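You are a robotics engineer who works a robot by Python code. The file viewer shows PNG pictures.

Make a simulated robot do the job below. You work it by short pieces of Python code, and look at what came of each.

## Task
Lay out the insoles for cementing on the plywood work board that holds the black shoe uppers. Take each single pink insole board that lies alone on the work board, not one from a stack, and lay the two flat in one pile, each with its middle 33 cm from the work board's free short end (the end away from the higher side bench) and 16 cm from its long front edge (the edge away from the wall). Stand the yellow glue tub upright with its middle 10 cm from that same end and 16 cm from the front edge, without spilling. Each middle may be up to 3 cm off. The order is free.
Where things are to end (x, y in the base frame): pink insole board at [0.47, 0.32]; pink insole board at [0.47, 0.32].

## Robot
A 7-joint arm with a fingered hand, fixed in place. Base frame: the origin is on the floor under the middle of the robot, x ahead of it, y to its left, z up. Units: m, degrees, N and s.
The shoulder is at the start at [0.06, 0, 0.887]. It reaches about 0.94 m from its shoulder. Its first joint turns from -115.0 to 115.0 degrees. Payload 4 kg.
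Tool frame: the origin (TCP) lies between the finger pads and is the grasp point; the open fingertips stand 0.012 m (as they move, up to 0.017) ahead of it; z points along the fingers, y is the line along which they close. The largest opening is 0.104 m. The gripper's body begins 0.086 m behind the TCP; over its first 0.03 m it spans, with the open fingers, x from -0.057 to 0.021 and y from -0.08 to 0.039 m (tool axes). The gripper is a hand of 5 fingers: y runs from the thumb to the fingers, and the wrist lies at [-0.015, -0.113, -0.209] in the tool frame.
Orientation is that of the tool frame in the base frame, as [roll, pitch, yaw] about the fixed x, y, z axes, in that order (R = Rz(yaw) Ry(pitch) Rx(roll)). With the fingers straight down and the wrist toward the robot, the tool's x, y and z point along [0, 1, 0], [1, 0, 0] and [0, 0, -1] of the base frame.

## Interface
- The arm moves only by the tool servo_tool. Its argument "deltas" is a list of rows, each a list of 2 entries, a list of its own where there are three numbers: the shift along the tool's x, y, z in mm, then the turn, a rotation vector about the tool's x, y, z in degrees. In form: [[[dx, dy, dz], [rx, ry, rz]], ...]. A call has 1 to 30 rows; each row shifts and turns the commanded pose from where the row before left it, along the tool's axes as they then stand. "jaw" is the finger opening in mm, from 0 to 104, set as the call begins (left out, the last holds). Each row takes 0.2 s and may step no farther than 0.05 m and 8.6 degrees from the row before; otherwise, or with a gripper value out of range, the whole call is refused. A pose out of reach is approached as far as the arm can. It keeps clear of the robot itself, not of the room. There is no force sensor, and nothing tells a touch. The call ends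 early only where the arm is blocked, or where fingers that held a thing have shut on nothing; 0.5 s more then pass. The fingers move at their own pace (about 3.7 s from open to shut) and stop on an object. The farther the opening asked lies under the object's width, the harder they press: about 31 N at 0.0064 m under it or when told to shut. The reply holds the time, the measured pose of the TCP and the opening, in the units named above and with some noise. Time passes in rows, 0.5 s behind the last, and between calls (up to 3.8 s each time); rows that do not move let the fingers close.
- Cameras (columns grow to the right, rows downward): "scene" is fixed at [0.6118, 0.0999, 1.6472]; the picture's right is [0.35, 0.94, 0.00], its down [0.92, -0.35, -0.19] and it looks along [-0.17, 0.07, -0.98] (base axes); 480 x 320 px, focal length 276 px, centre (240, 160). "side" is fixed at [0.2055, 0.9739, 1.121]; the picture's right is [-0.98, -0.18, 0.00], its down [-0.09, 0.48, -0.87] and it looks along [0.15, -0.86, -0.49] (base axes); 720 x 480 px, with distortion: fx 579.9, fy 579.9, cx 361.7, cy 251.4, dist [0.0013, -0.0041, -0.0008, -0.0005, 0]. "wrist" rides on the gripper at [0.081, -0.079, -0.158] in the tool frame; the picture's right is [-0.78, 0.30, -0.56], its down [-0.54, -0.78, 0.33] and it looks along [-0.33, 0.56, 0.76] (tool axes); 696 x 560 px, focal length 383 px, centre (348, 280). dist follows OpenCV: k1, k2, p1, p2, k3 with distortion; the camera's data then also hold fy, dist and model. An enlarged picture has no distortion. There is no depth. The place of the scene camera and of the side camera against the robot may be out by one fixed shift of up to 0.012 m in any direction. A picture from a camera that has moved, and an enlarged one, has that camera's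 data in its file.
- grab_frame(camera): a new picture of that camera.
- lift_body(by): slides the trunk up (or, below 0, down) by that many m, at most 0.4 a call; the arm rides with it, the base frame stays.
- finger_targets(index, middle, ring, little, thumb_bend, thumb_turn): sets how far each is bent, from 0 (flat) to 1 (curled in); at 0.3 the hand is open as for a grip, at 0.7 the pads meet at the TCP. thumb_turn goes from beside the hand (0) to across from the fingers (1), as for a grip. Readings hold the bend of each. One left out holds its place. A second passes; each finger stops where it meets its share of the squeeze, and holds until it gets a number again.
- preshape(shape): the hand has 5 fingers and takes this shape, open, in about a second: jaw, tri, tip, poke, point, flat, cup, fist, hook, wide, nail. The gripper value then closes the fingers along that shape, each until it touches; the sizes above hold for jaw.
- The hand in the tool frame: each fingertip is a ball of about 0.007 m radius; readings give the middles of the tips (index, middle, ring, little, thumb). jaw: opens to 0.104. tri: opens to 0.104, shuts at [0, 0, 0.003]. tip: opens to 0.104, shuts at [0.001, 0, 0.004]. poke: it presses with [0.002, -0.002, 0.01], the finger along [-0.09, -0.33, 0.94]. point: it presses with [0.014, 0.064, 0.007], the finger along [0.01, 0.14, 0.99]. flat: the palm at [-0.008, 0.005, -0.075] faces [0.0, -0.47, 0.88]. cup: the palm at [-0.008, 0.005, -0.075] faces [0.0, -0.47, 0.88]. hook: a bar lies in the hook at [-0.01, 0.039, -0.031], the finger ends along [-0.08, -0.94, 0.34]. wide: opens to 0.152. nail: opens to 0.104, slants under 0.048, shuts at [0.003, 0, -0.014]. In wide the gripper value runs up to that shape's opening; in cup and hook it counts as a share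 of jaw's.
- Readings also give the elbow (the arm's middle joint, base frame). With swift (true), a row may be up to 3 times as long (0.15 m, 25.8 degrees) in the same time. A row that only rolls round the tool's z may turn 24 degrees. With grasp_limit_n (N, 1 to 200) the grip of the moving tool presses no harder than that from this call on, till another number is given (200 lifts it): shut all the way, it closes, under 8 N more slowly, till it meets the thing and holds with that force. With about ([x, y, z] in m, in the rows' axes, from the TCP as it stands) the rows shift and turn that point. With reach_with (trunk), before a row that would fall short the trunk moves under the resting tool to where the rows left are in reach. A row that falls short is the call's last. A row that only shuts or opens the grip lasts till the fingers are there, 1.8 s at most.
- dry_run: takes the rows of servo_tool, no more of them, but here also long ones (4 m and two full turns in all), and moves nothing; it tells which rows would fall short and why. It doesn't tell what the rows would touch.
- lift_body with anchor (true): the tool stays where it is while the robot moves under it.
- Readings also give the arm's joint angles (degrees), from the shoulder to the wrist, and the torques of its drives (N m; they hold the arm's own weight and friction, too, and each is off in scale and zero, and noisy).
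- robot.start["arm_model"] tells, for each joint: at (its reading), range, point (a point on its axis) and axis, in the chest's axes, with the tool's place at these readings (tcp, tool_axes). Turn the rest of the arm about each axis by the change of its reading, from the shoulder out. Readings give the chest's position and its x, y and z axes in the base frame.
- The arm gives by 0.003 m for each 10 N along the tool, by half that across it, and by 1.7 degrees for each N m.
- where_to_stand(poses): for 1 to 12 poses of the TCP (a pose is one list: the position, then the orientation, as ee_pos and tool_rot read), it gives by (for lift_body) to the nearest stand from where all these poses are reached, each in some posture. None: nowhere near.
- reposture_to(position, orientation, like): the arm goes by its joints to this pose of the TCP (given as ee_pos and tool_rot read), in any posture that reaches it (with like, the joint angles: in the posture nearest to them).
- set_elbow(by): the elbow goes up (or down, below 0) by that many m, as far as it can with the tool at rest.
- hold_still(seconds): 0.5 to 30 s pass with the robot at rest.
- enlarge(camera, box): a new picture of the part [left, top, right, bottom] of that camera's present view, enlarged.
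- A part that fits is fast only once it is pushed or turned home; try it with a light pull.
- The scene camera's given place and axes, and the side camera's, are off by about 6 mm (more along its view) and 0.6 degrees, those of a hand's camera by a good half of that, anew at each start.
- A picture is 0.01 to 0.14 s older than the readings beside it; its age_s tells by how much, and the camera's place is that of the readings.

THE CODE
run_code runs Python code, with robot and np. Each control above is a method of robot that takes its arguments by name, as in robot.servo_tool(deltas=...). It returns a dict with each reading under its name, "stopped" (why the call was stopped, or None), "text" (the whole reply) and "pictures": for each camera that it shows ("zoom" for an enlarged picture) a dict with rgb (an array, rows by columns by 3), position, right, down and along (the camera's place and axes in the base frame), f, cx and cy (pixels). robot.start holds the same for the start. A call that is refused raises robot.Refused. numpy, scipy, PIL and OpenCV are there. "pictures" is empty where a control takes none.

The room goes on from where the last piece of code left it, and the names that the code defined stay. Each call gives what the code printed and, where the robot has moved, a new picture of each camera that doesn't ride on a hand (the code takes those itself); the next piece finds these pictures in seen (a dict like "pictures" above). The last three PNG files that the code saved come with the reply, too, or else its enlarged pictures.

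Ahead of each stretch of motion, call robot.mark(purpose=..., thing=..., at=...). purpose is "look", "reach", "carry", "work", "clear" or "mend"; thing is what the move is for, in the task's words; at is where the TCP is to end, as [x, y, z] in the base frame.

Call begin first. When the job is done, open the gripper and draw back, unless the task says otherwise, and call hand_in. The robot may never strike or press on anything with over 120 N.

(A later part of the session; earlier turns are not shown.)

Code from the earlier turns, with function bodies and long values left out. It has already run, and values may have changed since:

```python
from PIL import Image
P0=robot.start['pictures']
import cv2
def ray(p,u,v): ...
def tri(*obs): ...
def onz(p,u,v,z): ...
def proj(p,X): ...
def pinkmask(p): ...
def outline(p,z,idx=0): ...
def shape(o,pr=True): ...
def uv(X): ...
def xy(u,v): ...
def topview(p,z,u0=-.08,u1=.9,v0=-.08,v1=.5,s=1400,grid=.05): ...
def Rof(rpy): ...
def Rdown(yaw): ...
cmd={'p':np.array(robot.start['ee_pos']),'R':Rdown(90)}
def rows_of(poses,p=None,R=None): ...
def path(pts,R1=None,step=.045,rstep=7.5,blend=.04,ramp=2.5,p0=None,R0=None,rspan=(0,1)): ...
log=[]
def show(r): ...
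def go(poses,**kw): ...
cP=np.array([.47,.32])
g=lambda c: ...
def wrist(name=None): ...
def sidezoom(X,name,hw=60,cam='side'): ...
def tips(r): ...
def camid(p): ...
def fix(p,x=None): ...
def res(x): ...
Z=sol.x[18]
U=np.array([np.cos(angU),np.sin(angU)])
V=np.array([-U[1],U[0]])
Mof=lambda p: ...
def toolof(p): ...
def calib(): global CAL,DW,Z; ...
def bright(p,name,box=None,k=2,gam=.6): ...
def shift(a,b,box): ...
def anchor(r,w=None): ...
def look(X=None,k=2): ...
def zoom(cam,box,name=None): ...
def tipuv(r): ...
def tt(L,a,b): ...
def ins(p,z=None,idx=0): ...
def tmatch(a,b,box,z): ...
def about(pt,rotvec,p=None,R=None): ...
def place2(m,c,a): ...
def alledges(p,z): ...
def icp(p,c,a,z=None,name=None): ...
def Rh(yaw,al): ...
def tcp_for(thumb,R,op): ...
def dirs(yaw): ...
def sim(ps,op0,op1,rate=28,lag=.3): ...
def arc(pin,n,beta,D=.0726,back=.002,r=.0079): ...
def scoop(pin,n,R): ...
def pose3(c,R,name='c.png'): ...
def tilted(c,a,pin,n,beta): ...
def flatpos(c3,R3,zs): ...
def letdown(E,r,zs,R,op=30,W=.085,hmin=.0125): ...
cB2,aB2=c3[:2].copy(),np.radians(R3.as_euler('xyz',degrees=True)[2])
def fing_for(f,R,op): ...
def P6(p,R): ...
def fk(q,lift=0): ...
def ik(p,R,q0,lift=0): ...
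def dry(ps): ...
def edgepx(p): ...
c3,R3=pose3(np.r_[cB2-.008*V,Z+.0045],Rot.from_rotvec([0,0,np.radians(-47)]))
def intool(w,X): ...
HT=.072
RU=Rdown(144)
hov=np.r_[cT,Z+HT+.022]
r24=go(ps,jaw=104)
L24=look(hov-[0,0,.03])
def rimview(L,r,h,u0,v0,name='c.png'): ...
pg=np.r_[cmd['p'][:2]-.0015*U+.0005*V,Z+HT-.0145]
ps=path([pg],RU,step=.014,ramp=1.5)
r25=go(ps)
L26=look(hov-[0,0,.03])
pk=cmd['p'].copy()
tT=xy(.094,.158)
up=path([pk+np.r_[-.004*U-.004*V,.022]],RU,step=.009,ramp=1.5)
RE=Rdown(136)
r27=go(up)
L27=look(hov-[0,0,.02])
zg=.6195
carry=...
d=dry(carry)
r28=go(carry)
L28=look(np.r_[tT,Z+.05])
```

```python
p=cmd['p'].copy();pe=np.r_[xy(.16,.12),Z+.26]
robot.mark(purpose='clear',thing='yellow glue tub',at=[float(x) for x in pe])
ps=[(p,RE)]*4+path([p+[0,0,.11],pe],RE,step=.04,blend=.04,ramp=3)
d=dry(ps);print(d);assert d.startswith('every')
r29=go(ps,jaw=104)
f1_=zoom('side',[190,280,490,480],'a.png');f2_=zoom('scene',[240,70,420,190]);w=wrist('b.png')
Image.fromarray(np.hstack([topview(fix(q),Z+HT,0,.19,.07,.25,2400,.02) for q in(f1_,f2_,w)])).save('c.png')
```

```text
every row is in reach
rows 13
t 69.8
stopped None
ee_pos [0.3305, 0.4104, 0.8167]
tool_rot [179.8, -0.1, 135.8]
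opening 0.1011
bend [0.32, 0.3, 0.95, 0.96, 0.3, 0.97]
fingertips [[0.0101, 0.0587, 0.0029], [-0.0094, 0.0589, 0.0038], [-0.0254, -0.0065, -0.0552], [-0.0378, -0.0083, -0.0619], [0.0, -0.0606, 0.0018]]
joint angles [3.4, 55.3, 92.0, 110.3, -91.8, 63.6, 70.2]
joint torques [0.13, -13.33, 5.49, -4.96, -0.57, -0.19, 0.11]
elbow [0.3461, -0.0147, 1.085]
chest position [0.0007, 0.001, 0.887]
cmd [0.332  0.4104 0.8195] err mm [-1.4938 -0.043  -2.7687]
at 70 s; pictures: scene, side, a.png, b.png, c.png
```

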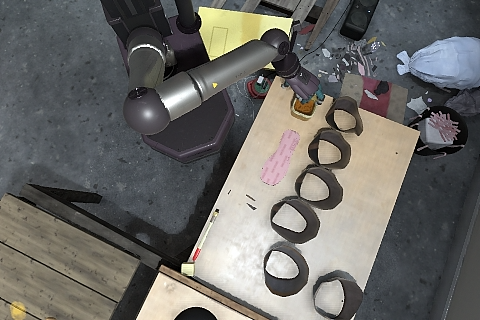

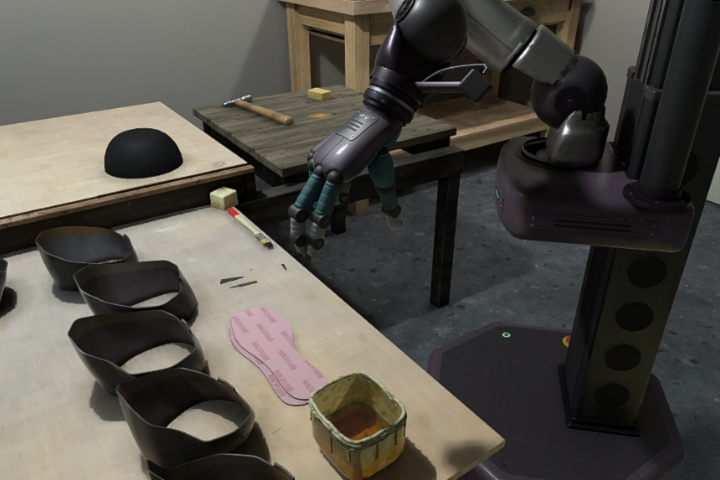

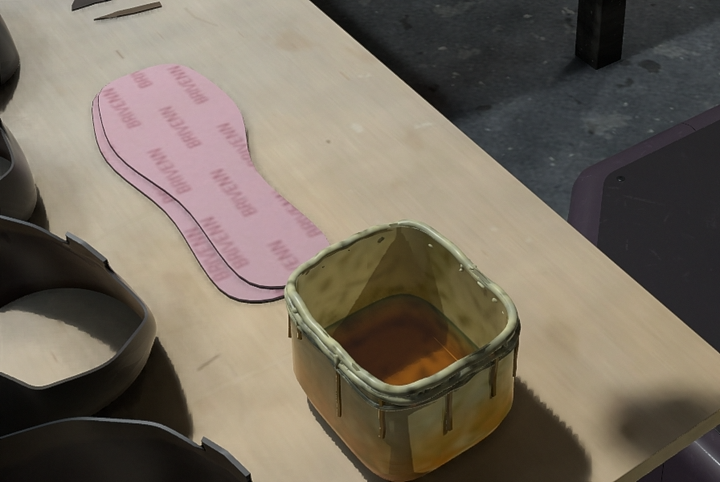

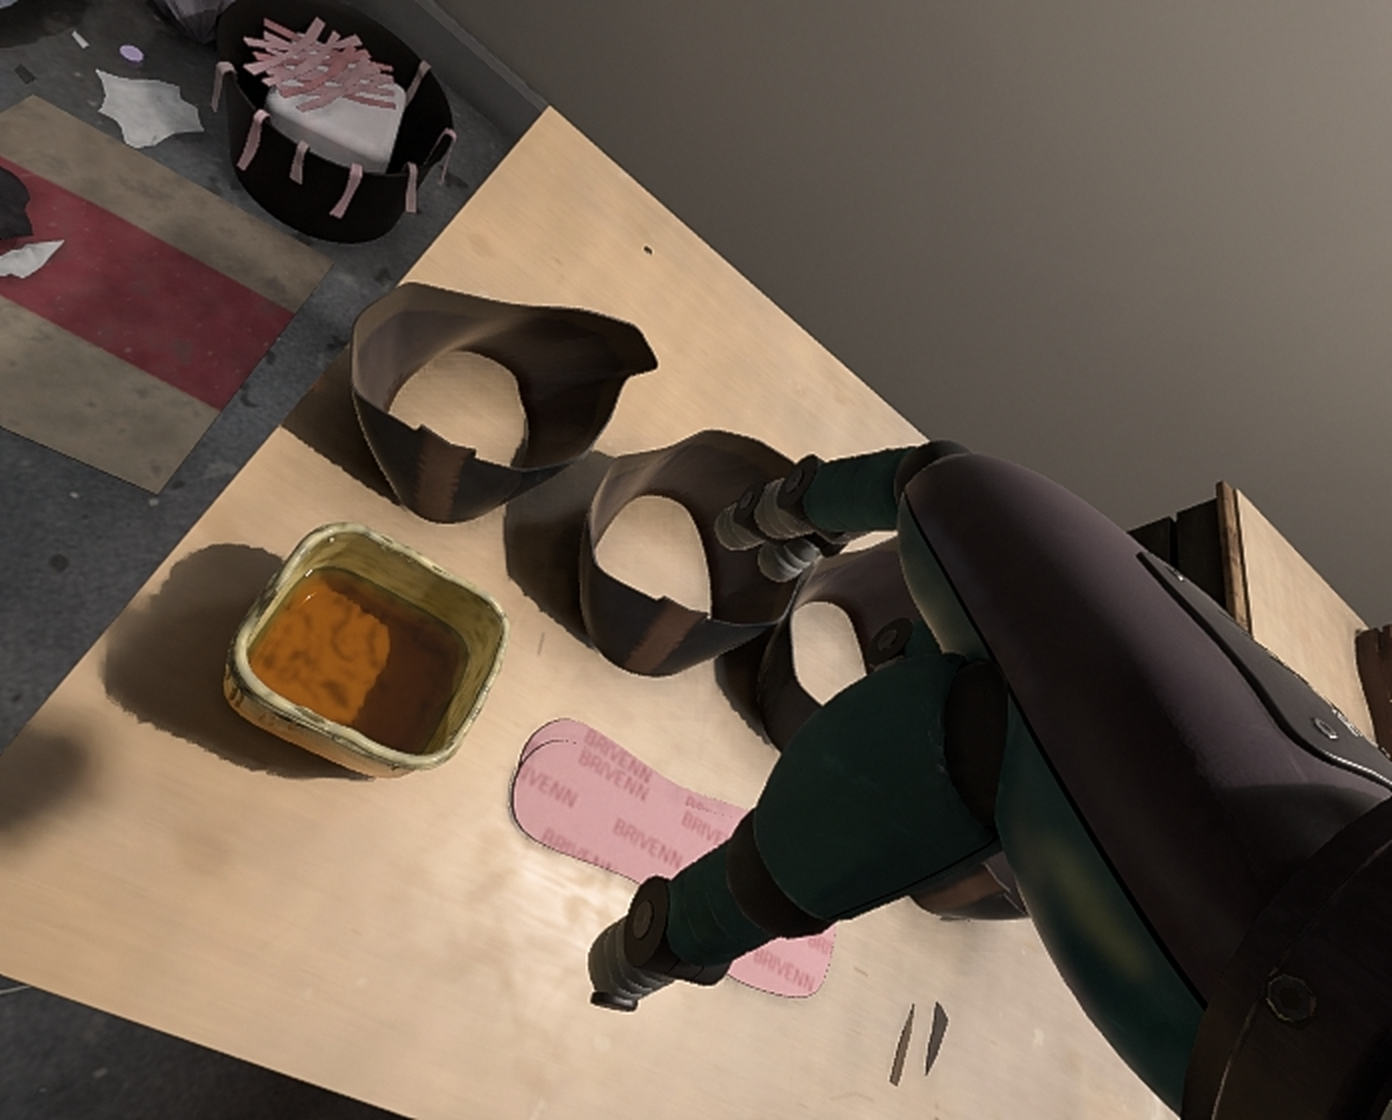

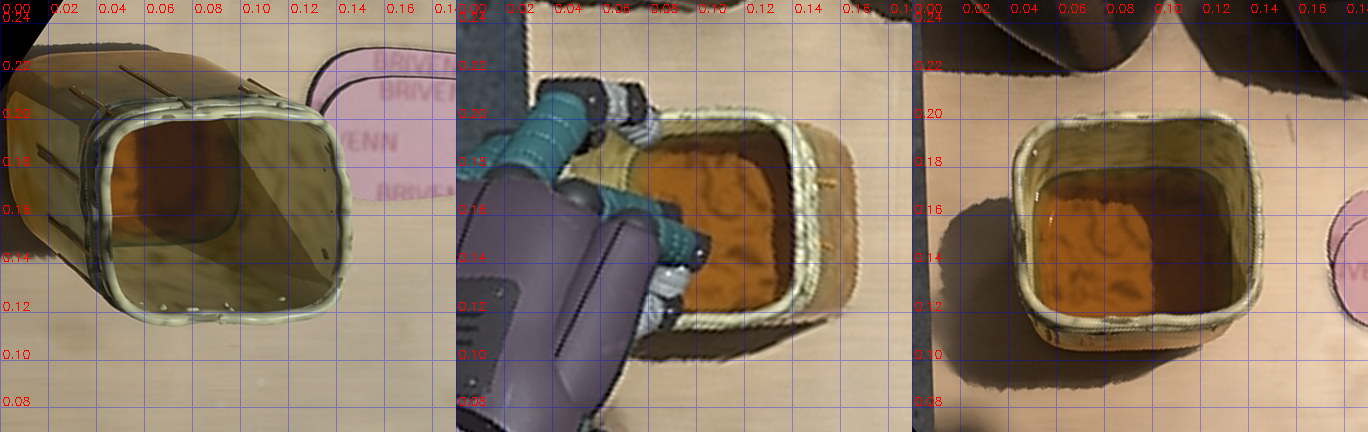

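```python
a=topview(fix(P0['scene']),Z,-.08,.92,-.06,.66,1000,.1);b=topview(fix(robot.grab_frame(camera='scene')['pictures']['scene']),Z,-.08,.92,-.06,.66,1000,.1)
Image.fromarray(np.hstack([b,cv2.absdiff(a,b)])).save('a.png')
Image.fromarray(cv2.absdiff(P0['side']['rgb'],robot.grab_frame(camera='side')['pictures']['side']['rgb'])).point(lambda x:min(255,3*x)).save('b.png')
c3,R3=pose3(c3,R3);print(np.linalg.norm(c3[:2]-cP),np.linalg.norm(cB2-cP))
```

```text
insole [0.4758 0.3178 0.5639] uv [0.3272 0.1562] h 0.0044 rpy [  0.3437   0.1368 -47.3004] lowest 0.0039 inl 0.66
0.006217468339124506 0.01158681953481922
at 70 s; pictures: a.png, b.png, c.png
```

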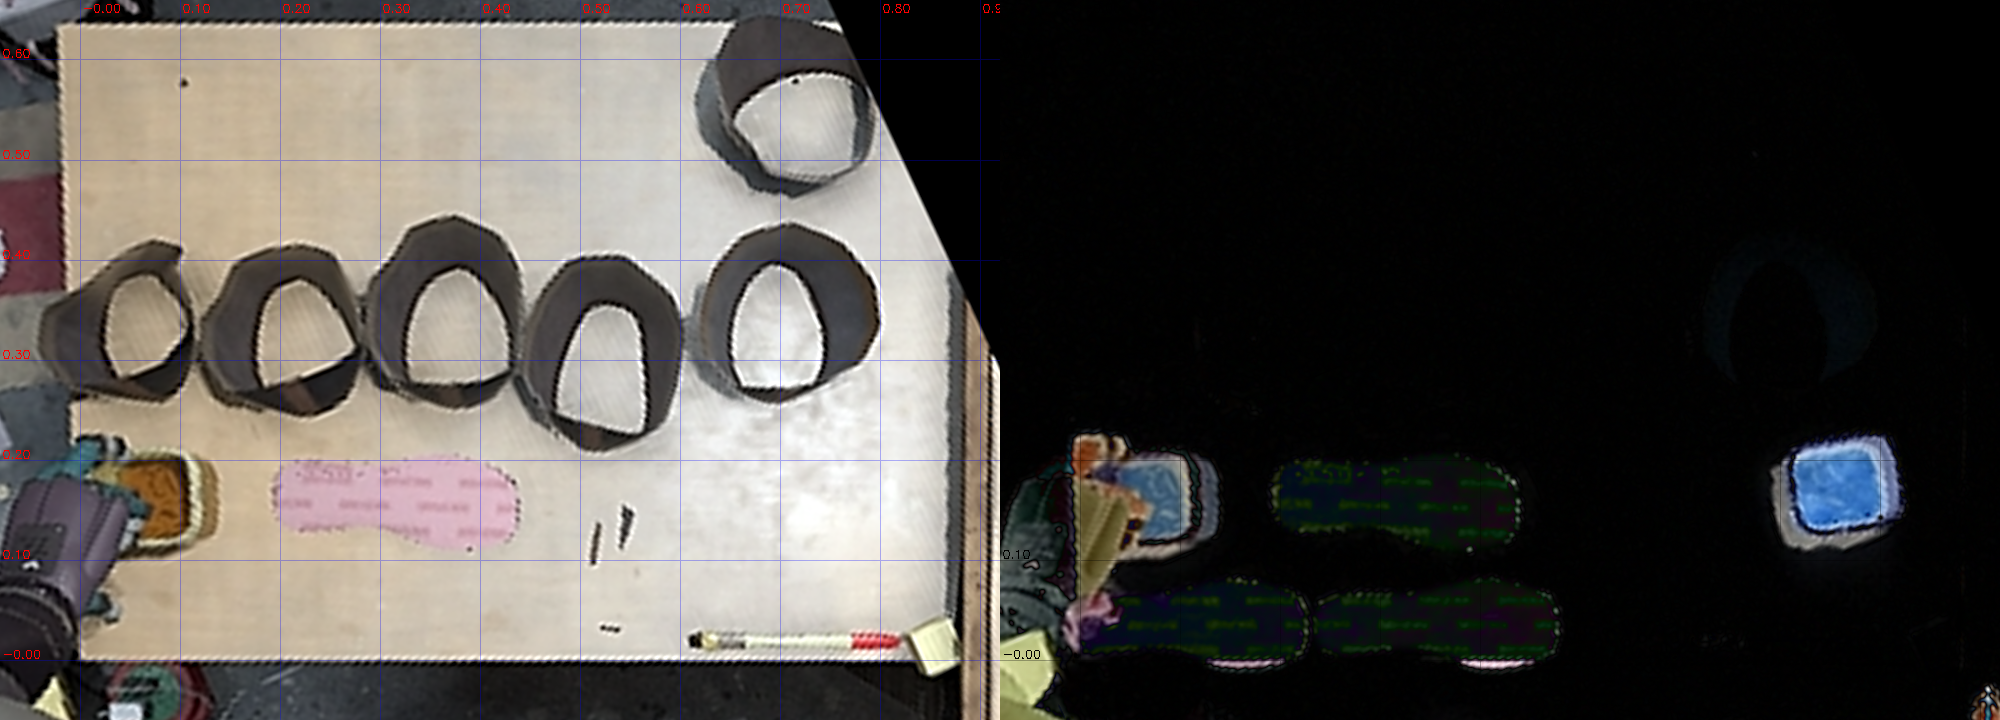

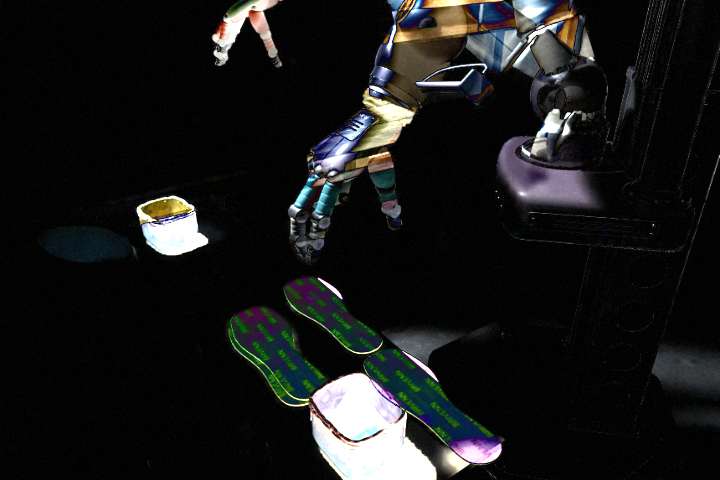

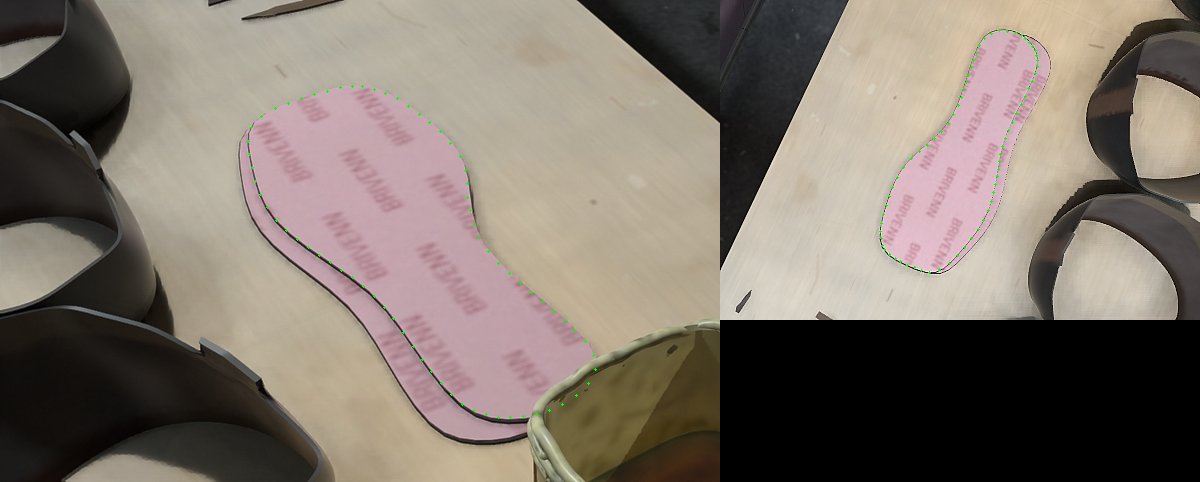

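Request:
hand_in()

```text
Handed in.
```

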